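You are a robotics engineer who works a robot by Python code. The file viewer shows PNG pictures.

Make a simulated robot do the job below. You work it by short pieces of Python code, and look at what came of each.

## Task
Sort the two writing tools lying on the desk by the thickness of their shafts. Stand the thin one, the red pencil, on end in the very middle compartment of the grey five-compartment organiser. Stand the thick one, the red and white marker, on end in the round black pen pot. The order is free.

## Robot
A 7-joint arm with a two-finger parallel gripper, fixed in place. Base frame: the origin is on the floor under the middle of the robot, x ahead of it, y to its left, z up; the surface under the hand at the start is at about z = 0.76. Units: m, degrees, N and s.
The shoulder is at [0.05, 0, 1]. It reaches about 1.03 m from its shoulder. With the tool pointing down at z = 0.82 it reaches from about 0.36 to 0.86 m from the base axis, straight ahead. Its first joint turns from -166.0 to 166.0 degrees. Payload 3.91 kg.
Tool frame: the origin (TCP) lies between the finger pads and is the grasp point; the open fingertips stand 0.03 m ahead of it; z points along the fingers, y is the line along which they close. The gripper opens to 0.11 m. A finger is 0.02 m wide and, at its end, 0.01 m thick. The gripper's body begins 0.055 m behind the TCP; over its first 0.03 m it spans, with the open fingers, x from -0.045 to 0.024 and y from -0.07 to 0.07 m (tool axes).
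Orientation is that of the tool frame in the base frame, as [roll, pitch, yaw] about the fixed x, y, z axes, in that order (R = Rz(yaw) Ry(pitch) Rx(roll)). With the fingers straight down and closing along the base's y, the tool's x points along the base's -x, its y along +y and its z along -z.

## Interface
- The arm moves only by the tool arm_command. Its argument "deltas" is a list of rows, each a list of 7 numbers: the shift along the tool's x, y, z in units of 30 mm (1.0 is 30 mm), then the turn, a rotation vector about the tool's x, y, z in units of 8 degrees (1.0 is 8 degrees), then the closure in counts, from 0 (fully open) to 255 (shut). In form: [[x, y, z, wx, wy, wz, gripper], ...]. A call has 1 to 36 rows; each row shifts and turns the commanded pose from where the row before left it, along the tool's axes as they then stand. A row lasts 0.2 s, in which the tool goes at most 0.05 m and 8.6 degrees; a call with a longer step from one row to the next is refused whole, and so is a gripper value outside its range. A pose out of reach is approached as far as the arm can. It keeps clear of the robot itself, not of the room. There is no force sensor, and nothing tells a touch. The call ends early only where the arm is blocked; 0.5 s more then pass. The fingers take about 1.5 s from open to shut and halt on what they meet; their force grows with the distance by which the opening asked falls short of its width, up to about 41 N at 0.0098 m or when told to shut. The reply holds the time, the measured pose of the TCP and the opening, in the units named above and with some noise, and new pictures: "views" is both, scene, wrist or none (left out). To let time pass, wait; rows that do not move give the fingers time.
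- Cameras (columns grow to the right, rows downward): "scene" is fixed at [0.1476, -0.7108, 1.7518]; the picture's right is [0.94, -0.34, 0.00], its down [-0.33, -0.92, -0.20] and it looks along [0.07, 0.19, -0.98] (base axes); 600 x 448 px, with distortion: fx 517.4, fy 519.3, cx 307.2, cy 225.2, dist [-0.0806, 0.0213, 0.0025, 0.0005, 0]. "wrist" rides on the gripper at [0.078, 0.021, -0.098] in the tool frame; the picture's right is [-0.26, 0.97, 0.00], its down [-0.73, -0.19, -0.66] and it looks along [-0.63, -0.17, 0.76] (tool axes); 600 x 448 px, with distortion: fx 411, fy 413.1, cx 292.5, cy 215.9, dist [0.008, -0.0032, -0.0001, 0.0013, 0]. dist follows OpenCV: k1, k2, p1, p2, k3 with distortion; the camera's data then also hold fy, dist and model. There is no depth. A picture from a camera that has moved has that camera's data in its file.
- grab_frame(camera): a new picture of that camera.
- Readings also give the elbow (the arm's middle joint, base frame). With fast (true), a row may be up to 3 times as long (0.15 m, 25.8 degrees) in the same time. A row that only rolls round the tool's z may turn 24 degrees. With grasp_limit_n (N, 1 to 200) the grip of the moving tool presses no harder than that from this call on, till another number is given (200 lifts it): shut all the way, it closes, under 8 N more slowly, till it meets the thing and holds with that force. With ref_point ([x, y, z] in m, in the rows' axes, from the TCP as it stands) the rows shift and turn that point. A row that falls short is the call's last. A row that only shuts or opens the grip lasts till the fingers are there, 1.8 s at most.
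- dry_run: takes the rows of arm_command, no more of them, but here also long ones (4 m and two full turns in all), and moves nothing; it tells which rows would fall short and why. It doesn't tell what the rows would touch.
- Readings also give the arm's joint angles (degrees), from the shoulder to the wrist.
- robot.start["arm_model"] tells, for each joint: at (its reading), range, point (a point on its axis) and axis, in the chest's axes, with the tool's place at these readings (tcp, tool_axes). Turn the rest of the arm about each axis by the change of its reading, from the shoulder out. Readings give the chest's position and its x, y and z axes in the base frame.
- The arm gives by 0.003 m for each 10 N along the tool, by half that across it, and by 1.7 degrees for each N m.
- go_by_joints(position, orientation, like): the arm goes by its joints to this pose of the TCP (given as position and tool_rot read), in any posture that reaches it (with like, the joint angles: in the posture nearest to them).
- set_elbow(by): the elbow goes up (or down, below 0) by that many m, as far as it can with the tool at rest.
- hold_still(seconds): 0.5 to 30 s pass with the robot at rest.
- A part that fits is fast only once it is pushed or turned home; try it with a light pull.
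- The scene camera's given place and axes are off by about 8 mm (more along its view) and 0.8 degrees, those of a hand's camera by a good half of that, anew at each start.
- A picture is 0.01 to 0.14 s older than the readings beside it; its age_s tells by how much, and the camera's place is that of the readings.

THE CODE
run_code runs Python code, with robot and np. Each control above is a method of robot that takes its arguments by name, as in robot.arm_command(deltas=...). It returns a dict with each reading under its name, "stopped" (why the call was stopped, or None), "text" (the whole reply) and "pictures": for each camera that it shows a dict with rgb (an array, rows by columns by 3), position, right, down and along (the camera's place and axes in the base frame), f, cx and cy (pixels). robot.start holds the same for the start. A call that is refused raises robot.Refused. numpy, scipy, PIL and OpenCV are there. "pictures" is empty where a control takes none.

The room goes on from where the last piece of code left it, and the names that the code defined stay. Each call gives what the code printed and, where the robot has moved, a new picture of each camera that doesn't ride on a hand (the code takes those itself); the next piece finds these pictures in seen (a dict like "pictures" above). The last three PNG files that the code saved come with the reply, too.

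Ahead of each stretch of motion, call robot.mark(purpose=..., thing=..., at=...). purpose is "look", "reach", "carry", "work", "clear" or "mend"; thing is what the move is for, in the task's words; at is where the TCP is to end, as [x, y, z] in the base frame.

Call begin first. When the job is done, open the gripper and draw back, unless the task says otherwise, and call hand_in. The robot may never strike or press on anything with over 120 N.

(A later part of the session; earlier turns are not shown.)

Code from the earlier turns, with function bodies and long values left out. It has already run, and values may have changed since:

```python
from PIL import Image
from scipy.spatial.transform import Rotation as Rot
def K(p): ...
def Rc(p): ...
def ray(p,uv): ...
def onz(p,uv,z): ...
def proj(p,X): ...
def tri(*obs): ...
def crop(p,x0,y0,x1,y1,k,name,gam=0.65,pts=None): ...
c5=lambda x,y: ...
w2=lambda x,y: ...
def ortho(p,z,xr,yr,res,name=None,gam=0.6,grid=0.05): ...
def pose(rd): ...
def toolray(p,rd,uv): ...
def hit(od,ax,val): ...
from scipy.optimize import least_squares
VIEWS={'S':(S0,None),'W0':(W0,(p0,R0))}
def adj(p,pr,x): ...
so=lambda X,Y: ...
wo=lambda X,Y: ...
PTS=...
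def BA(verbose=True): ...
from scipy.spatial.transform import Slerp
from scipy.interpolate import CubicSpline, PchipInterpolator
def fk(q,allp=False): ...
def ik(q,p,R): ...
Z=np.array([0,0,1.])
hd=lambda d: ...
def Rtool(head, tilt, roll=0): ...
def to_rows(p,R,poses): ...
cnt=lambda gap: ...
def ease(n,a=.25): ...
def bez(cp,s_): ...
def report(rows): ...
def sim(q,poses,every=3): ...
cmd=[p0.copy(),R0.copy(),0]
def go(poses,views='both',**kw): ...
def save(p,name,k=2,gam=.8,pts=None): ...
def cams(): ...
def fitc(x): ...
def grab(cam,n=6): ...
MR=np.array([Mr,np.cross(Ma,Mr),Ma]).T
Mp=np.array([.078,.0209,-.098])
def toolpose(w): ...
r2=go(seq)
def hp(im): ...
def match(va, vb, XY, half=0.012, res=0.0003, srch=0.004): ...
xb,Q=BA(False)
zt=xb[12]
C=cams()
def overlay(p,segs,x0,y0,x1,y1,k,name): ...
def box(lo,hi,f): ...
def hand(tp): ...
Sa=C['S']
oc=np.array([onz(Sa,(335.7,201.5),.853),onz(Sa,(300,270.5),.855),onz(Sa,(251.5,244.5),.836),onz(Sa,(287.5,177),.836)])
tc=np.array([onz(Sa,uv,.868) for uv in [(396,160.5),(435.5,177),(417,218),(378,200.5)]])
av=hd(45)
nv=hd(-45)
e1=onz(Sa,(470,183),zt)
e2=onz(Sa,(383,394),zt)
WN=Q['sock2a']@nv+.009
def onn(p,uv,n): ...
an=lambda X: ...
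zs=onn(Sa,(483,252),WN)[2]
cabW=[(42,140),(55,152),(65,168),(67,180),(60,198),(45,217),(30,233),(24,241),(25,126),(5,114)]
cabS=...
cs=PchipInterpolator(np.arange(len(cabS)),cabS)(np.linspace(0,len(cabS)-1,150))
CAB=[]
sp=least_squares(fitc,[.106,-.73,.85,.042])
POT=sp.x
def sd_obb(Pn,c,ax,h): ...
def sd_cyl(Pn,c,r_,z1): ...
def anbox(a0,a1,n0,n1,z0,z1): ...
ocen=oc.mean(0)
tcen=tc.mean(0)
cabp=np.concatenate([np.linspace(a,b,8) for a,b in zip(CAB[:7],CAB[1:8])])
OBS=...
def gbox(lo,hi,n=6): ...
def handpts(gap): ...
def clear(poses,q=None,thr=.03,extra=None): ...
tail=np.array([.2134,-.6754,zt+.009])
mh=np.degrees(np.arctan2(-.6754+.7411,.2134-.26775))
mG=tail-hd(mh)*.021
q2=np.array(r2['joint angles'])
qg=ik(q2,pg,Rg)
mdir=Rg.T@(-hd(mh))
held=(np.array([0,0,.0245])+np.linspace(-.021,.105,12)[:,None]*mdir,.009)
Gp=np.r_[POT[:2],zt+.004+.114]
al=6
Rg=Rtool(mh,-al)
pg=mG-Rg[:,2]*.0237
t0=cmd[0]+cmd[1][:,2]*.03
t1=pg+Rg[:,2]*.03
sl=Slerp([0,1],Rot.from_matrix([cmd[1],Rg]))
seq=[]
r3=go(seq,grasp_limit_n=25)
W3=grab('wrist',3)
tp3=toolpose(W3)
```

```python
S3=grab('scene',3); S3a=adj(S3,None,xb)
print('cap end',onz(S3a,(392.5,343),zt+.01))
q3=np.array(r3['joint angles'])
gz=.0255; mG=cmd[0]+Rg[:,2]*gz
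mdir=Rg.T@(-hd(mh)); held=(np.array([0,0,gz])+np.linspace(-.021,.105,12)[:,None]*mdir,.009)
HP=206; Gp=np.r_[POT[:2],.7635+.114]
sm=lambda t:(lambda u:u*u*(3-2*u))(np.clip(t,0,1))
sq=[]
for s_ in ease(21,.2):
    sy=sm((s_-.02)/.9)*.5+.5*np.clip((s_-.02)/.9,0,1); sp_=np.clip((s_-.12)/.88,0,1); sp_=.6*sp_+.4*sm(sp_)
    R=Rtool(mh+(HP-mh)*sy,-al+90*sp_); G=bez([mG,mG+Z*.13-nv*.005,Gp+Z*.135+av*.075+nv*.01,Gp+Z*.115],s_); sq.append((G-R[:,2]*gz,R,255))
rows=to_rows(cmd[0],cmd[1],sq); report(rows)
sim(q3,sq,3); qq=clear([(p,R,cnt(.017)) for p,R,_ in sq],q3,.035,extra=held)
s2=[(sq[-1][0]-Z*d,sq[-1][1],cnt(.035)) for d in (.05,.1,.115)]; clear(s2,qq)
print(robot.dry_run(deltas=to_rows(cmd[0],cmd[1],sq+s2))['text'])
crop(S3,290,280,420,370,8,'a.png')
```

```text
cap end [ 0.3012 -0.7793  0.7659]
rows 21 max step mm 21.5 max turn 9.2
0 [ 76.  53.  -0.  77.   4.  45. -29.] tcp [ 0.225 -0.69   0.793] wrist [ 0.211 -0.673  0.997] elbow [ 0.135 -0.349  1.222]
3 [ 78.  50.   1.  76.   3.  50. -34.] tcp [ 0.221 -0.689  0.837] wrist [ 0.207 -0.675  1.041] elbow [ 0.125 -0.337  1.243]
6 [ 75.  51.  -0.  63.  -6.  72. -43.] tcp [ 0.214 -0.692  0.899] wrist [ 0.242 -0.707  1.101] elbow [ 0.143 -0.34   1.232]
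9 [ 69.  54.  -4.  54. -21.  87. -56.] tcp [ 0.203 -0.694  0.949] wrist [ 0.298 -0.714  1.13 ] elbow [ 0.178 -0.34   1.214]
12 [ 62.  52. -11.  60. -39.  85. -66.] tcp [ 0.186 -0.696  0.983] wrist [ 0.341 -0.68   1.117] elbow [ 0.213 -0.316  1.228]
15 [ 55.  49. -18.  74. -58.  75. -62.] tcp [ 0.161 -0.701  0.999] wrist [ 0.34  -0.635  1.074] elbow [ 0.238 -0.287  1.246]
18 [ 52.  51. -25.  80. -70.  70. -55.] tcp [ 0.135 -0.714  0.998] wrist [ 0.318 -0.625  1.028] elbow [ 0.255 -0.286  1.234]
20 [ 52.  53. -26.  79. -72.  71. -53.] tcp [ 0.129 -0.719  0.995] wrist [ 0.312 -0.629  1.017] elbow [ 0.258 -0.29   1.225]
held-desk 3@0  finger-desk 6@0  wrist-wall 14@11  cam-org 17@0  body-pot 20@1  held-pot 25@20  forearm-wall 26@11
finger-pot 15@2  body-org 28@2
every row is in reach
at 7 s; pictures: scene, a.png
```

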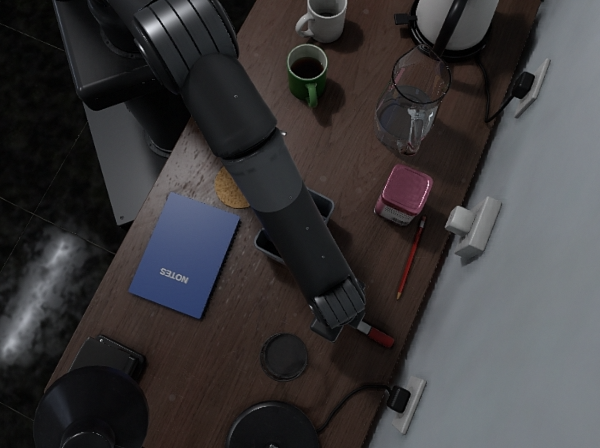

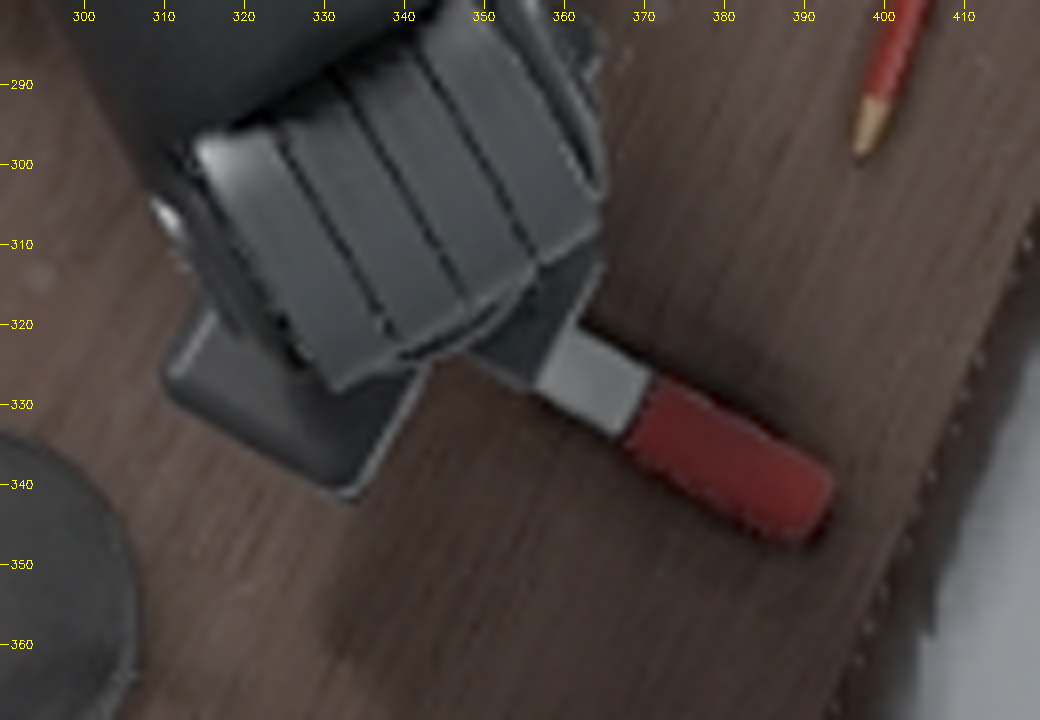

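```python
sq=[]
for s_ in ease(24,.2):
    sy=sm((s_-.02)/.9)*.5+.5*np.clip((s_-.02)/.9,0,1); sp_=np.clip((s_-.12)/.88,0,1); sp_=.6*sp_+.4*sm(sp_)
    R=Rtool(mh+(HP-mh)*sy,-al+90*sp_); G=bez([mG,mG+Z*.14-nv*.025,Gp+Z*.135+av*.07-nv*.015,Gp+Z*.112],s_); sq.append((G-R[:,2]*gz,R,255))
clear([(p,R,cnt(.017)) for p,R,_ in sq],q3,.035,extra=held)
robot.mark(purpose='carry',thing='red and white marker',at=(Gp-sq[-1][1][:,2]*gz).tolist())
r4=go(sq)
W4=grab('wrist',3); tp4=toolpose(W4); print(tp4[0]-cmd[0]); S4=grab('scene',3)
save(W4,'a.png'); crop(S4,230,230,420,400,6,'b.png')
```

```text
held-desk 2@0  finger-desk 6@0  cam-org 17@0  body-pot 20@1  held-pot 23@23  wrist-wall 31@13
rows 24 max step mm 19.8 max turn 8.1
clock: 12.5
position: [0.1297, -0.7184, 0.9934]
tool_rot: [-179.6, -84.0, -154.5]
finger_gap: 0.0156
joint angles: [52.2, 52.7, -24.7, 79.4, -72.2, 71.3, -53.0]
elbow: [0.2533, -0.2916, 1.2249]
joints allow a turn about the tool's z of: [300.0, -120.0]
chest position: [-0.0003, 0.0, 0.9993]
chest axes: [[1.0, 0.0, 0.0], [0.0, 1.0, 0.0001], [0.0, -0.0001, 1.0]]
stopped None err mm [0.8333 0.3104 1.2345] deg [-0.0377 -0.0182 -0.1022]
[-0.0006  0.0005  0.0013]
at 12 s; pictures: scene, a.png, b.png
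```

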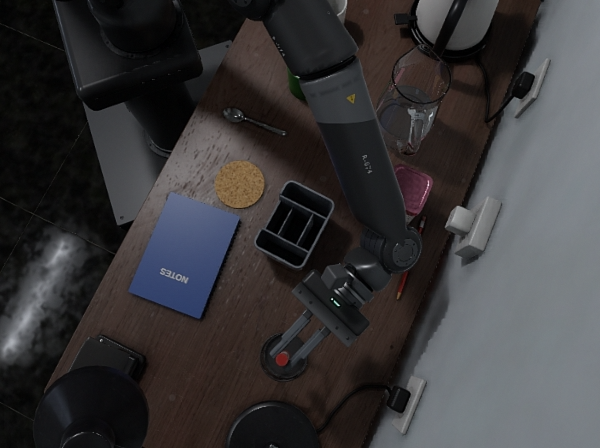

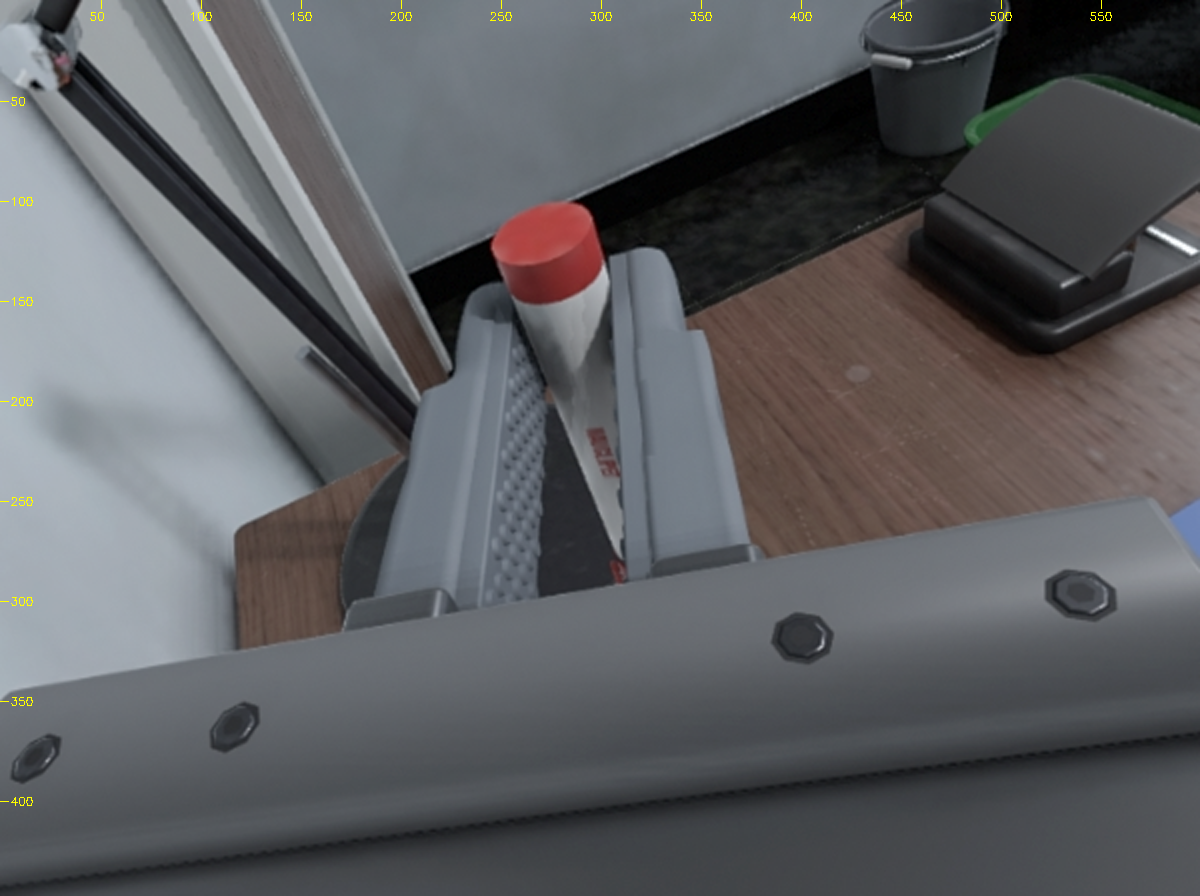

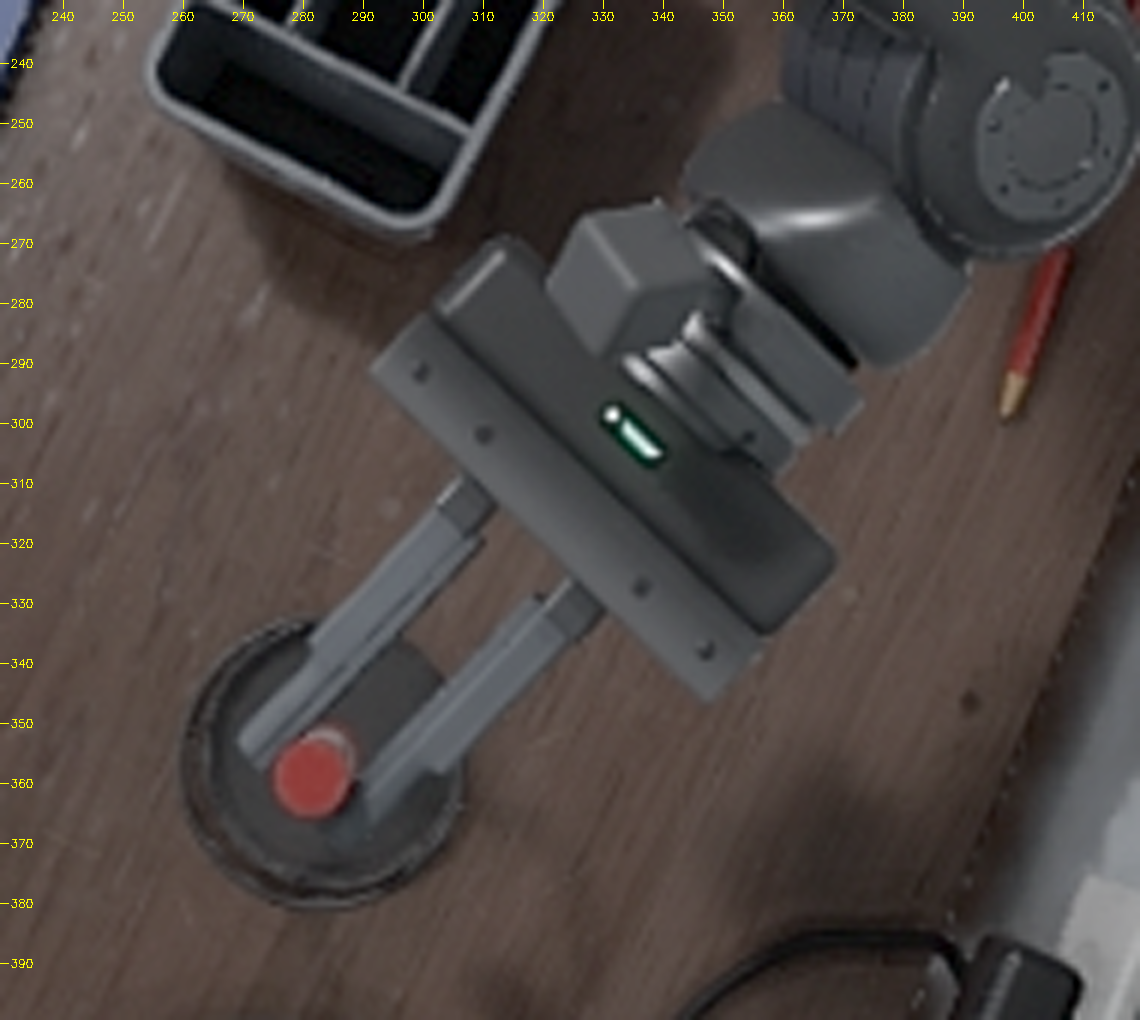

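```python
print('marker top',onz(adj(S4,None,xb),(281.5,359),tp4[0][2]+.0185), 'pot',POT, 'wall n',onz(C['S'],(426.3,381),Q['sock2b'][2])@nv)
Rp=cmd[1].copy(); a=cmd[0].copy(); pd=np.r_[POT[:2],.8730]-Rp[:,2]*gz
seq=[(a+(pd-a)*s_,Rp,255) for s_ in np.array([.08,.25,.45,.65,.81,.92,.975,1.])]
r5=go(seq)
W5=grab('wrist',3); tp5=toolpose(W5); print(tp5[0]-cmd[0]); S5=grab('scene',3)
save(W5,'a.png'); crop(S5,230,230,420,400,6,'b.png')
```

```text
marker top [ 0.1097 -0.728   1.012 ] pot [ 0.1061 -0.7298  0.8521  0.0424] wall n 0.7986504247495598
rows 8 max step mm 23.3 max turn 0.0
clock: 14.5
position: [0.1302, -0.7173, 0.8791]
tool_rot: [178.8, -84.3, -152.9]
finger_gap: 0.0156
joint angles: [52.4, 63.6, -24.5, 77.5, -71.0, 70.0, -44.7]
elbow: [0.275, -0.3206, 1.1563]
joints allow a turn about the tool's z of: [280.0, -130.0]
chest position: [-0.0003, 0.0002, 0.9993]
chest axes: [[1.0, 0.0, 0.0], [0.0, 1.0, -0.0002], [0.0, 0.0002, 1.0]]
stopped None err mm [1.3333 1.4104 3.4345] deg [-0.0247  0.323  -0.0938]
[-0.0011  0.0007  0.0032]
at 14 s; pictures: scene, a.png, b.png
```

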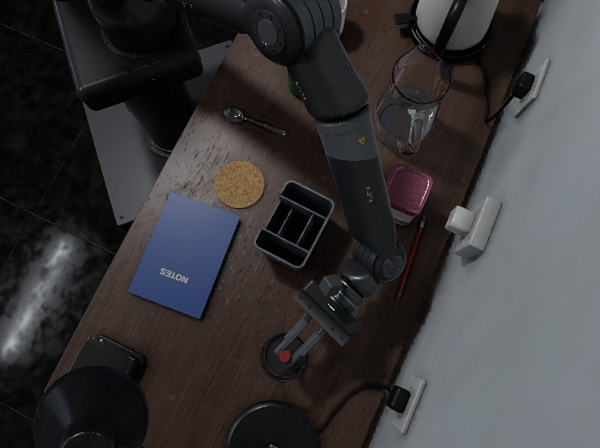

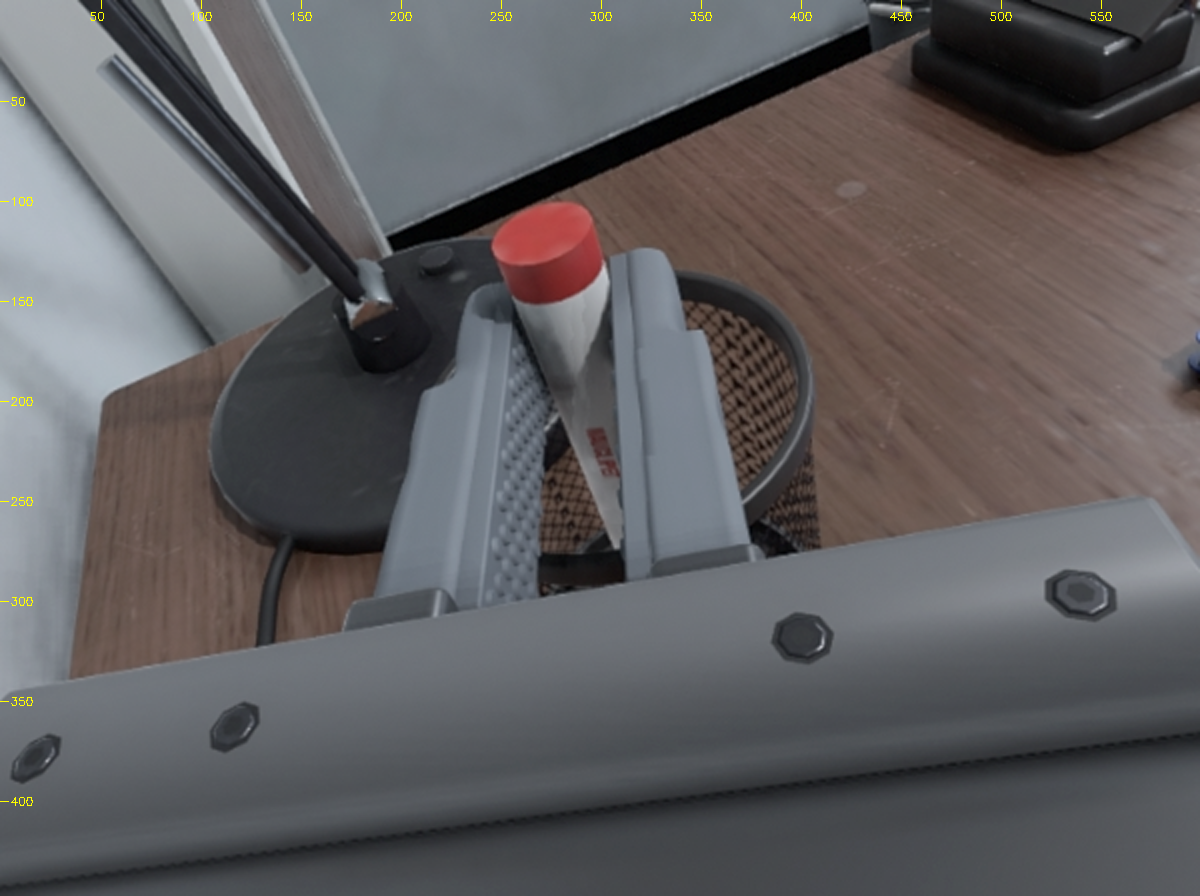

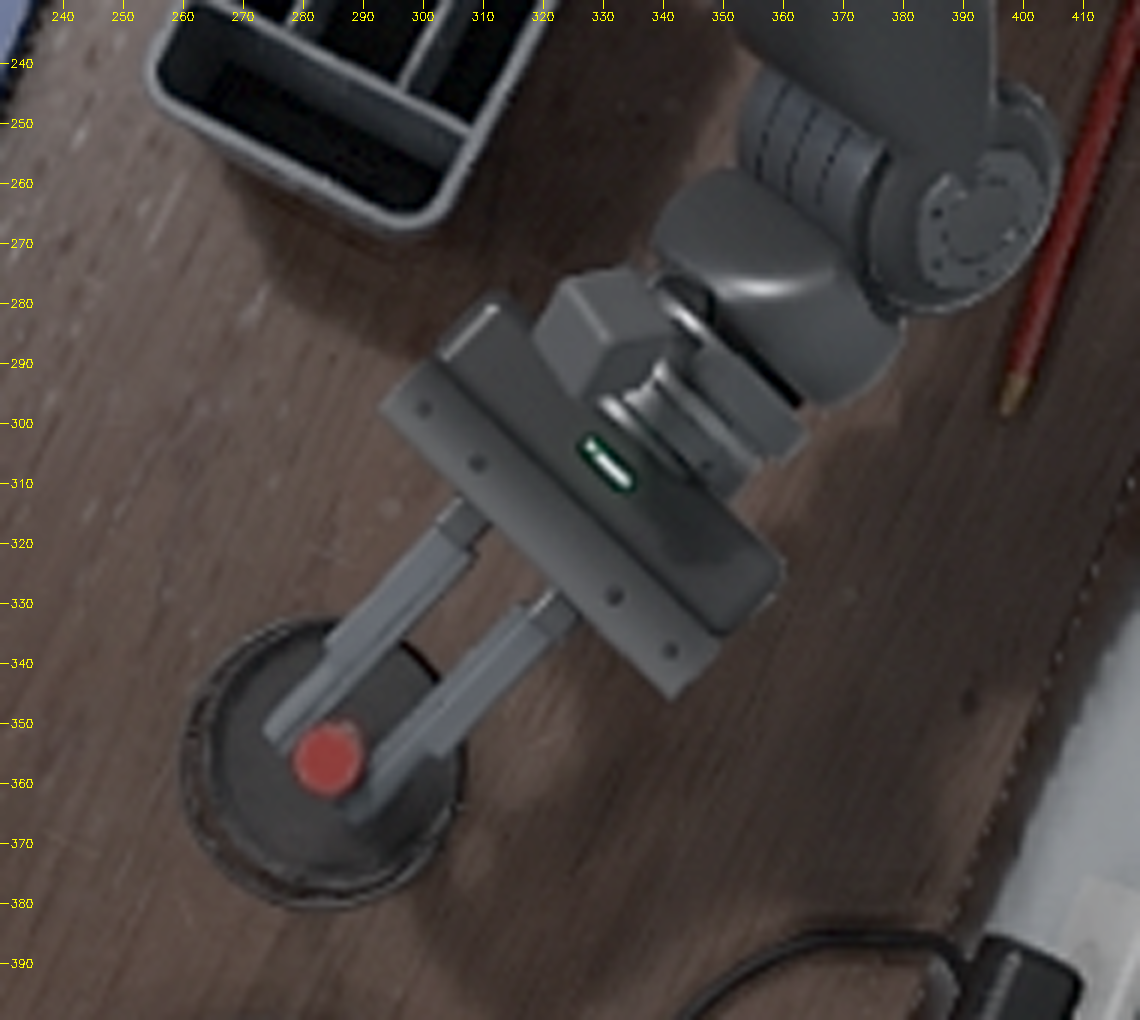

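```python
WN=.798
OBS['wall']=lambda Pn:WN-Pn@nv
OBS['sock1']=anbox(-.172,-.083,.773,.81,.885,.987); OBS['charger']=anbox(-.149,-.10,.736,.78,.90,.97)
OBS['marker']=lambda Pn:sd_cyl(Pn,POT[:2],.012,.899)
ptip=onz(C['W1'],(461.5,220.3),zt+.0036); pend=onz(C['S'],(423.7,215.5),zt+.0036)
u_=(pend-ptip)/np.linalg.norm(pend-ptip); ph_=np.degrees(np.arctan2(u_[1],u_[0])); print(ptip,pend,np.linalg.norm(pend-ptip),ph_)
q5=np.array(r5['joint angles'])
for al_,be in [(15,0),(15,4),(15,-4),(15,-6),(20,-4),(20,-6),(25,-6)]:
    R=Rtool(ph_+180,-al_,be); G=ptip+u_*.046; p_=G+Z*.0005-R[:,2]*.03
    print(al_,be,an(p_-R[:,2]*.205),end=': '); clear([(p_,R,cnt(.02))],thr=.04)
```

```text
[ 0.3382 -0.7079  0.7595] [ 0.4524 -0.5734  0.7595] 0.17646940447478635 49.681843015664896
15 0 [-0.2762  0.7409  0.987 ]: wrist-wall -5@0  finger-desk 2@0  body-wall 2@0  flange-wall 11@0  body-sock1 28@0  finger-wall 34@0
15 4 [-0.2775  0.7251  0.9864]: finger-desk 0@0  body-wall 9@0  wrist-wall 11@0  flange-wall 22@0  body-sock1 31@0  finger-wall 36@0
15 -4 [-0.2749  0.7567  0.9864]: wrist-wall -21@0  body-wall -8@0  flange-wall -1@0  finger-desk 0@0  body-sock1 26@0  finger-wall 28@0  flange-sock1 39@0
15 -6 [-0.2743  0.7646  0.9858]: wrist-wall -29@0  body-wall -13@0  flange-wall -8@0  finger-desk -0@0  finger-wall 25@0  body-sock1 26@0  flange-sock1 37@0
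20 -4 [-0.2944  0.7579  0.9803]: wrist-wall -22@0  body-wall -8@0  flange-wall -2@0  finger-desk -1@0  finger-wall 28@0  wrist-sock2 29@0  body-sock1 36@0
20 -6 [-0.2938  0.7655  0.9796]: wrist-wall -30@0  body-wall -13@0  flange-wall -8@0  finger-desk -1@0  finger-wall 25@0  wrist-sock2 27@0  body-sock1 36@0
25 -6 [-0.3128  0.7662  0.9718]: wrist-wall -30@0  body-wall -13@0  flange-wall -9@0  finger-desk -2@0  wrist-sock2 9@0  finger-wall 25@0  wrist-plug 28@0
at 14 s; pictures: none, as the robot has not moved
```

```python
AL,BE=10,4.5; GD=.045
Rq=Rtool(ph_+180,-AL,BE); tipc=ptip+u_*GD; tipc[2]=zt+.0035
pq=tipc-Rq[:,2]*.03; phov=pq+Z*.055-nv*.012
a=cmd[0].copy(); Rp=cmd[1].copy()
rel=[(a+Z*.0015,Rp,cnt(.028)),(a+Z*.0015,Rp,cnt(.036)),(a+Z*.0015,Rp,cnt(.036)),(a+Z*.0015,Rp,cnt(.036))]
b=a-Rp[:,2]*.045+Z*.045
rel+=[(bez([a,a+Z*.02-Rp[:,2]*.01,b],s_),Rp,cnt(.036)) for s_ in (.2,.55,.85,1)]
qq=clear(rel,q5)
sq=[]
for s_ in ease(17,.22):
    R=Rtool(HP+(ph_+180-HP)*s_,84+(-AL-84)*s_,BE*sm(s_*1.3)); p_=bez([b,b+av*.06+Z*.02,phov+Z*.075-nv*.045-av*.01,phov],s_); sq.append((p_,R,cnt(.036-.012*s_)))
report(to_rows(b,Rp,sq)); sim(qq,sq,4); qq=clear(sq,qq,.04)
clear([(pq,Rq,cnt(.018))],qq,.04)
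print(robot.dry_run(deltas=to_rows(cmd[0],cmd[1],rel+sq+[(pq,Rq,200)]))['text'])
```

```text
finger-marker 2@0  wrist-charger 3@7  finger-pot 12@0  forearm-charger 15@7  body-org 27@0
rows 17 max step mm 17.8 max turn 7.1
0 [ 49.  58. -23.  80. -69.  72. -48.] tcp [ 0.171 -0.697  0.926] wrist [ 0.353 -0.607  0.953] elbow [ 0.283 -0.293  1.194]
4 [ 52.  47. -14.  85. -61.  62. -56.] tcp [ 0.21  -0.673  0.932] wrist [ 0.361 -0.577  1.032] elbow [ 0.245 -0.268  1.261]
8 [ 63.  41.   0.  85. -43.  52. -73.] tcp [ 0.27  -0.657  0.917] wrist [ 0.353 -0.578  1.088] elbow [ 0.191 -0.271  1.291]
12 [ 77.  48.  18.  76. -23.  54. -97.] tcp [ 0.328 -0.658  0.879] wrist [ 0.333 -0.631  1.082] elbow [ 0.139 -0.324  1.255]
16 [  82.   58.   28.   64.  -14.   62. -110.] tcp [ 0.354 -0.668  0.844] wrist [ 0.319 -0.685  1.045] elbow [ 0.117 -0.369  1.193]
wrist-charger 3@0  forearm-charger 15@0  body-wall 22@16  wrist-wall 27@16  body-sock1 30@14  body-charger 32@13  wrist-sock1 32@0  wrist-tin 35@0  flange-wall 37@16  finger-marker 38@0  forearm-wall 39@16
finger-desk 0@0  body-wall 10@0  wrist-wall 15@0  flange-wall 25@0  body-sock1 26@0  forearm-wall 27@0  finger-wall 37@0  wrist-sock1 39@0  flange-sock1 39@0
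every row is in reach
at 14 s; pictures: scene
```

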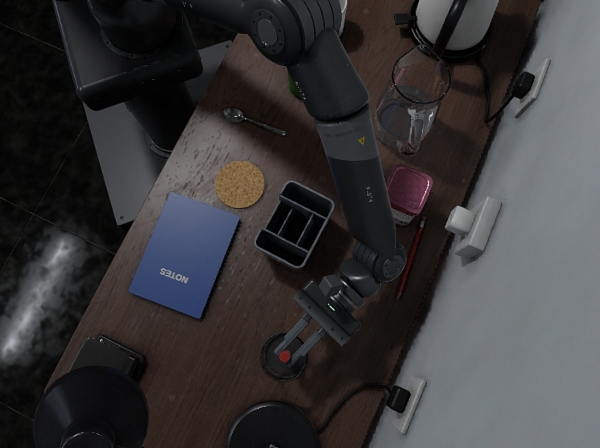

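```python
rel=[(a+Z*.0015,Rp,cnt(.028)),(a+Z*.0015,Rp,cnt(.038)),(a+Z*.0015,Rp,cnt(.038))]
b=a-Rp[:,2]*.012+Z*.05
rel+=[(bez([a+Z*.0015,a+Z*.02-Rp[:,2]*.003,b],s_),Rp,cnt(.038)) for s_ in (.2,.55,.85,1)]
qq=clear(rel,q5,.04)
robot.mark(purpose='clear',thing='red and white marker',at=b.tolist())
r6=go(rel)
W6=grab('wrist',2); S6=grab('scene',3)
save(W6,'a.png'); crop(S6,230,230,420,400,6,'b.png')
```

```text
finger-marker 2@0  finger-pot 12@0  body-org 27@0  wrist-charger 30@6  wrist-tin 37@0
rows 7 max step mm 16.9 max turn 0.0
clock: 16.8
position: [0.1401, -0.7111, 0.9291]
tool_rot: [-177.1, -84.0, -156.8]
finger_gap: 0.0377
joint angles: [51.6, 58.2, -23.9, 79.4, -71.5, 71.1, -47.5]
elbow: [0.2712, -0.3044, 1.1893]
joints allow a turn about the tool's z of: [290.0, -120.0]
chest position: [-0.0003, 0.0001, 0.9993]
chest axes: [[1.0, 0.0, 0.0], [0.0, 1.0, 0.0], [0.0, 0.0, 1.0]]
stopped None err mm [0.5068 2.3787 2.1802] deg [-0.2756 -0.1262  0.0841]
at 17 s; pictures: scene, a.png, b.png
```

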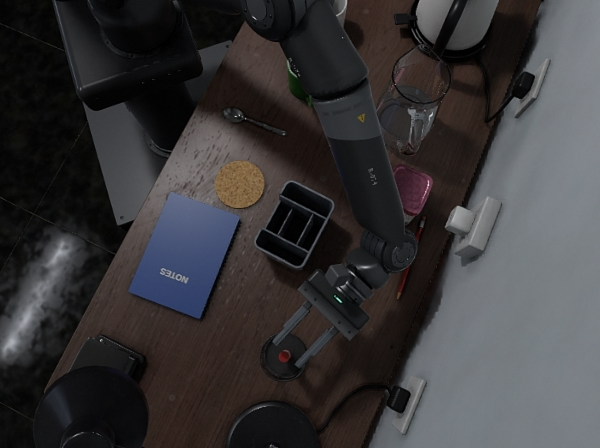

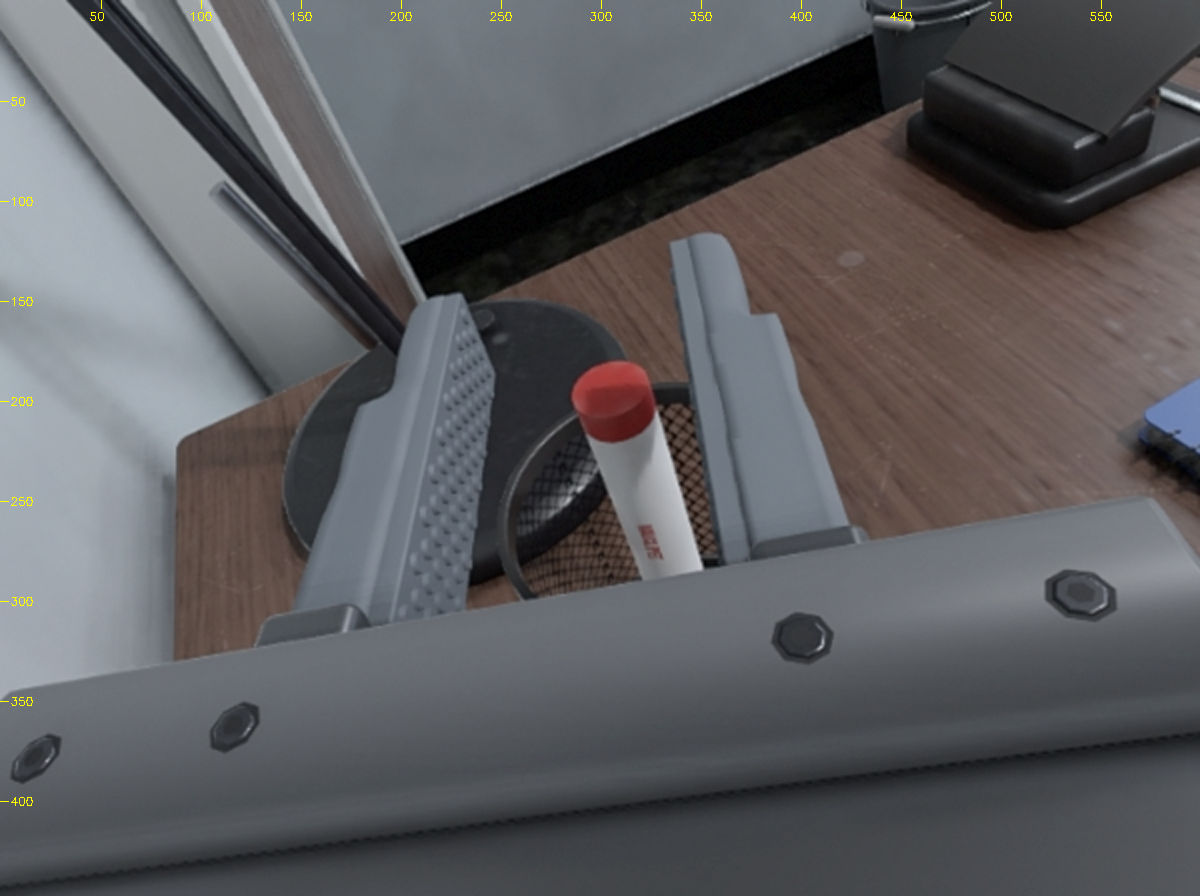

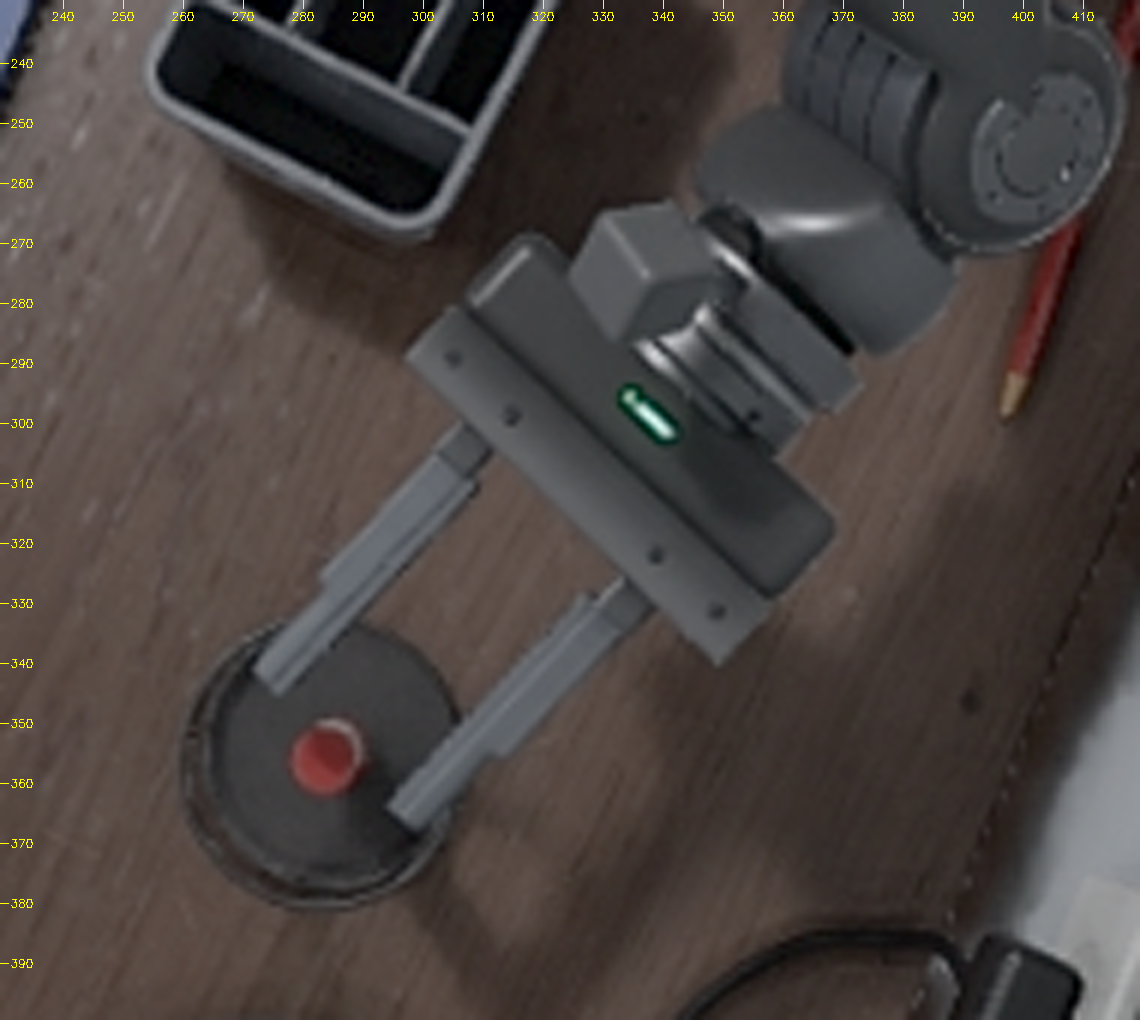

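```python
cmd[0]=cmd[0]+np.array([0,.001,.0015])
b=cmd[0].copy(); q6=np.array(r6['joint angles'])
sq=[]
for s_ in ease(17,.22):
    R=Rtool(HP+(ph_+180-HP)*s_,84+(-AL-84)*s_,BE*sm(s_*1.3)); p_=bez([b,b+av*.055+Z*.035,phov+Z*.075-nv*.05-av*.02,phov],s_); sq.append((p_,R,cnt(.038-.014*s_)))
qq=clear(sq,q6,.04)
robot.mark(purpose='reach',thing='red pencil',at=pq.tolist())
r7=go(sq)
W7=grab('wrist',4); tp7=toolpose(W7); print(tp7[0]-cmd[0]); S7=grab('scene',3)
save(W7,'a.png'); crop(S7,300,170,520,400,5,'b.png')
```

```text
finger-marker 20@0  body-wall 22@16  wrist-wall 27@16  wrist-charger 29@1  body-sock1 31@16  body-charger 35@14  flange-wall 37@16  forearm-wall 39@16
rows 17 max step mm 20.8 max turn 7.1
clock: 20.9
position: [0.3546, -0.6682, 0.8414]
tool_rot: [-175.3, 9.8, -129.6]
finger_gap: 0.0244
joint angles: [82.1, 58.0, 26.8, 64.2, -13.2, 61.8, -110.8]
elbow: [0.1204, -0.369, 1.193]
joints allow a turn about the tool's z of: [310.0, -70.0]
chest position: [-0.0003, 0.0, 0.9993]
chest axes: [[1.0, 0.0, 0.0], [0.0, 1.0, 0.0001], [0.0, -0.0001, 1.0]]
stopped None err mm [ 0.9269 -0.6068 -2.4563] deg [-0.2123  0.0082 -0.0969]
[-0.0003 -0.0016 -0.0024]
at 21 s; pictures: scene, a.png, b.png
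```

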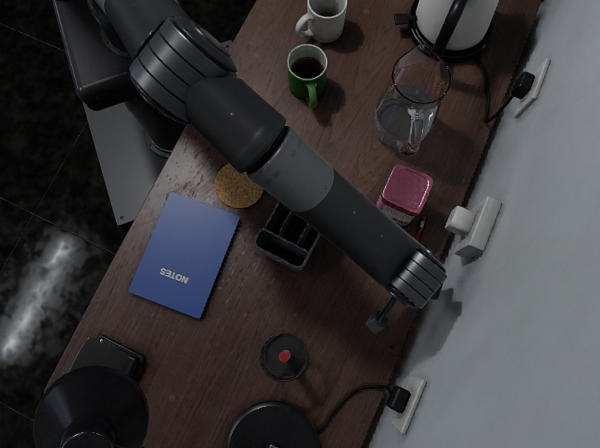

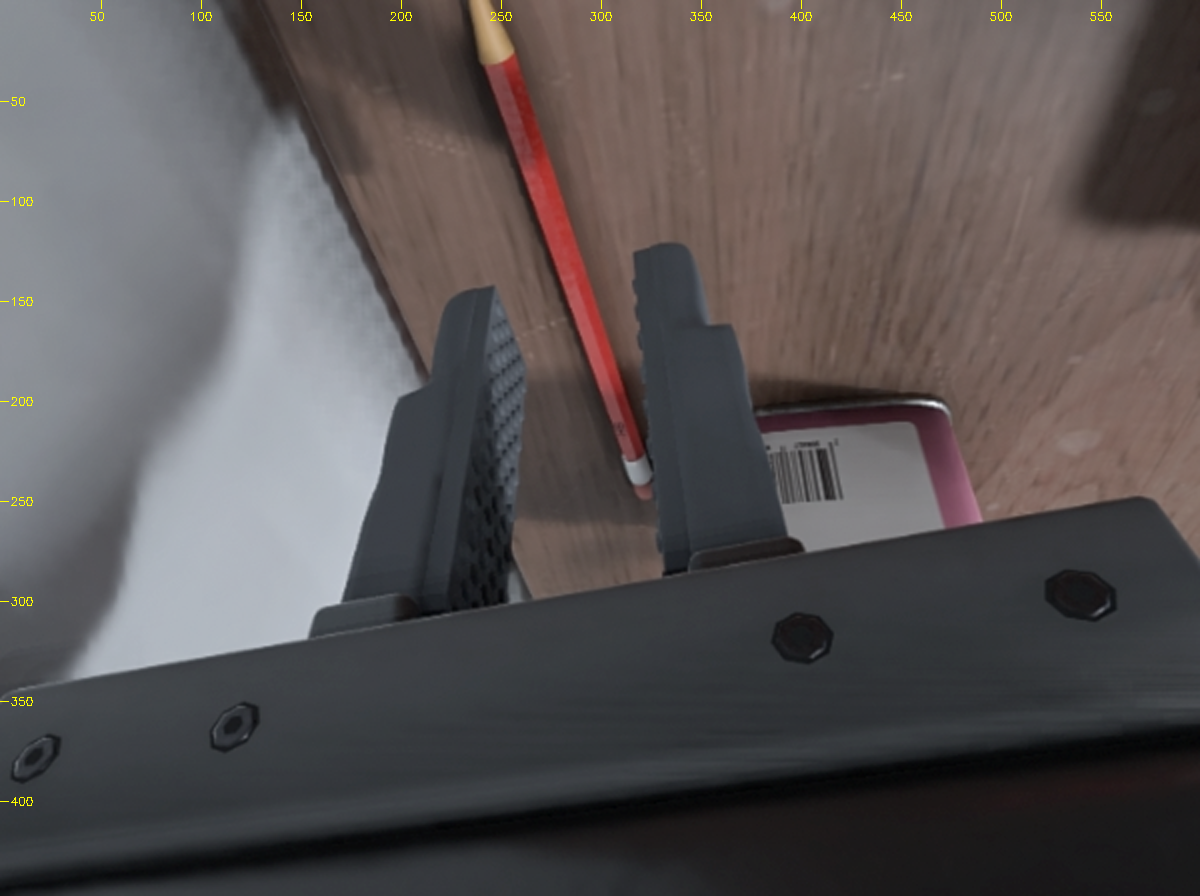

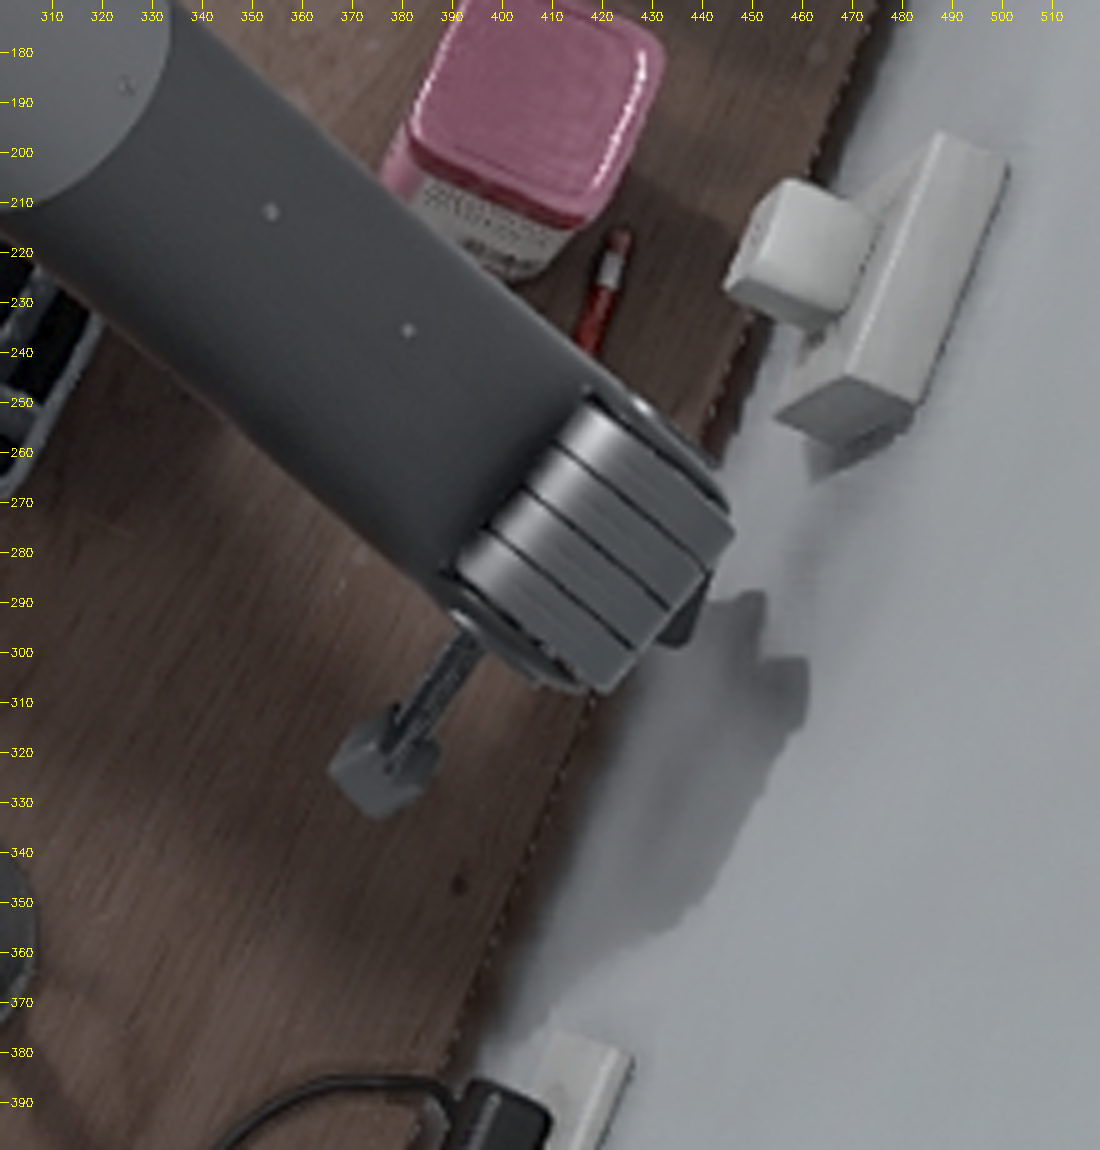

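```python
VIEWS['W7']=(W7,tp7); VIEWS['W3']=(W3,tp3); C=cams()
for n in ('B','E','pwood'): print(n,proj(C['W7'],Q[n])[0],proj(C['W3'],Q[n])[0])
for va,uvs in [('W1',[(448,38),(215,72),(275,38),(400,60),(350,30),(480,60)]),('W0',[(448,38),(540,220),(540,178),(470,100),(400,130)]),('W3',[(448,38),(400,60),(350,30)])]:
  for i,uv in enumerate(uvs):
    X=onz(C['W7'],uv,zt)[:2]; sc_,ua,ub,d=match('W7',va,X,half=.009); print(va,uv,round(sc_,2),np.round(ua,1),np.round(ub,1),np.round(d,4))
for i,uv in enumerate([(92,140),(100,180),(110,208),(480,158),(517,151),(55,298),(585,80)]):
    X=onz(C['W3'],uv,zt)[:2]; sc_,ua,ub,d=match('W3','W1',X,half=.008); print('W3-W1',uv,round(sc_,2),np.round(ua,1),np.round(ub,1),np.round(d,4))
    if sc_>.75: PTS['u%d'%i]=(0,{'W3':ua,'W1':ub},.8)
A_=ortho(C['W7'],zt,(.28,.48),(-.75,-.55),.0004,grid=.02); B_=ortho(C['W1'],zt,(.28,.48),(-.75,-.55),.0004,grid=.02)
Image.fromarray(np.hstack([A_,B_])).save('a.png')
crop(W7,190,0,390,270,4,'b.png')
```

```text
B [389.8109 -10.4898] [513.676  149.2609]
E [540.349  220.8923] [632.9446   2.1472]
pwood [249.5079  21.5612] [518.453  244.3357]
W1 (448, 38) 0.82 [448.  38.] [500.4  70.4] [-0.0019 -0.0014]
W1 (215, 72) 0.63 [215.  72.] [521.7 229.3] [-0.0028 -0.0011]
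W1 (275, 38) 0.62 [275.  38.] [494.8 191. ] [-0.004  -0.0008]
W1 (400, 60) 0.88 [400.  60.] [518.3 100.8] [-0.0019 -0.0014]
W1 (350, 30) 0.44 [350.  30.] [492.2 144.8] [-0.0019 -0.0014]
W1 (480, 60) 0.85 [480.  60.] [521.8  34.2] [-0.0016 -0.0014]
W0 (448, 38) 0.75 [448.  38.] [220.2 175.4] [-0.0019 -0.0017]
W0 (540, 220) 0.91 [540. 220.] [321.5 178. ] [-0.0019  0.0004]
W0 (540, 178) 0.24 [540. 178.] [298.3 174.6] [0.0038 0.0037]
W0 (470, 100) 0.83 [470. 100.] [244.3 178. ] [-0.0019 -0.0014]
W0 (400, 130) 0.78 [400. 130.] [243.3 196.4] [-0.0016 -0.0011]
W3 (448, 38) 0.16 [448.  38.] [596.3  75.7] [0.0026 0.0001]
W3 (400, 60) 0.06 [400.  60.] [610.3 115.8] [0.0026 0.0004]
W3 (350, 30) 0.45 [350.  30.] [543.8 172.8] [-0.0004 -0.002 ]
W3-W1 (92, 140) 0.94 [ 92. 140.] [195.4 103.8] [-0.0016  0.0004]
W3-W1 (100, 180) 0.96 [100. 180.] [192.2 135.5] [-0.0019  0.0004]
W3-W1 (110, 208) 0.64 [110. 208.] [192.9 160.1] [-0.0019  0.0004]
W3-W1 (480, 158) 0.97 [480. 158.] [443.9 129.6] [-0.0019  0.0004]
W3-W1 (517, 151) 0.98 [517. 151.] [468.3 124.9] [-0.0019  0.0004]
W3-W1 (55, 298) 0.97 [ 55. 298.] [132.1 249.2] [-0.0013  0.0007]
W3-W1 (585, 80) 0.19 [585.  80.] [499.9  72.6] [-0.0019  0.0001]
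at 21 s; pictures: a.png, b.png
```

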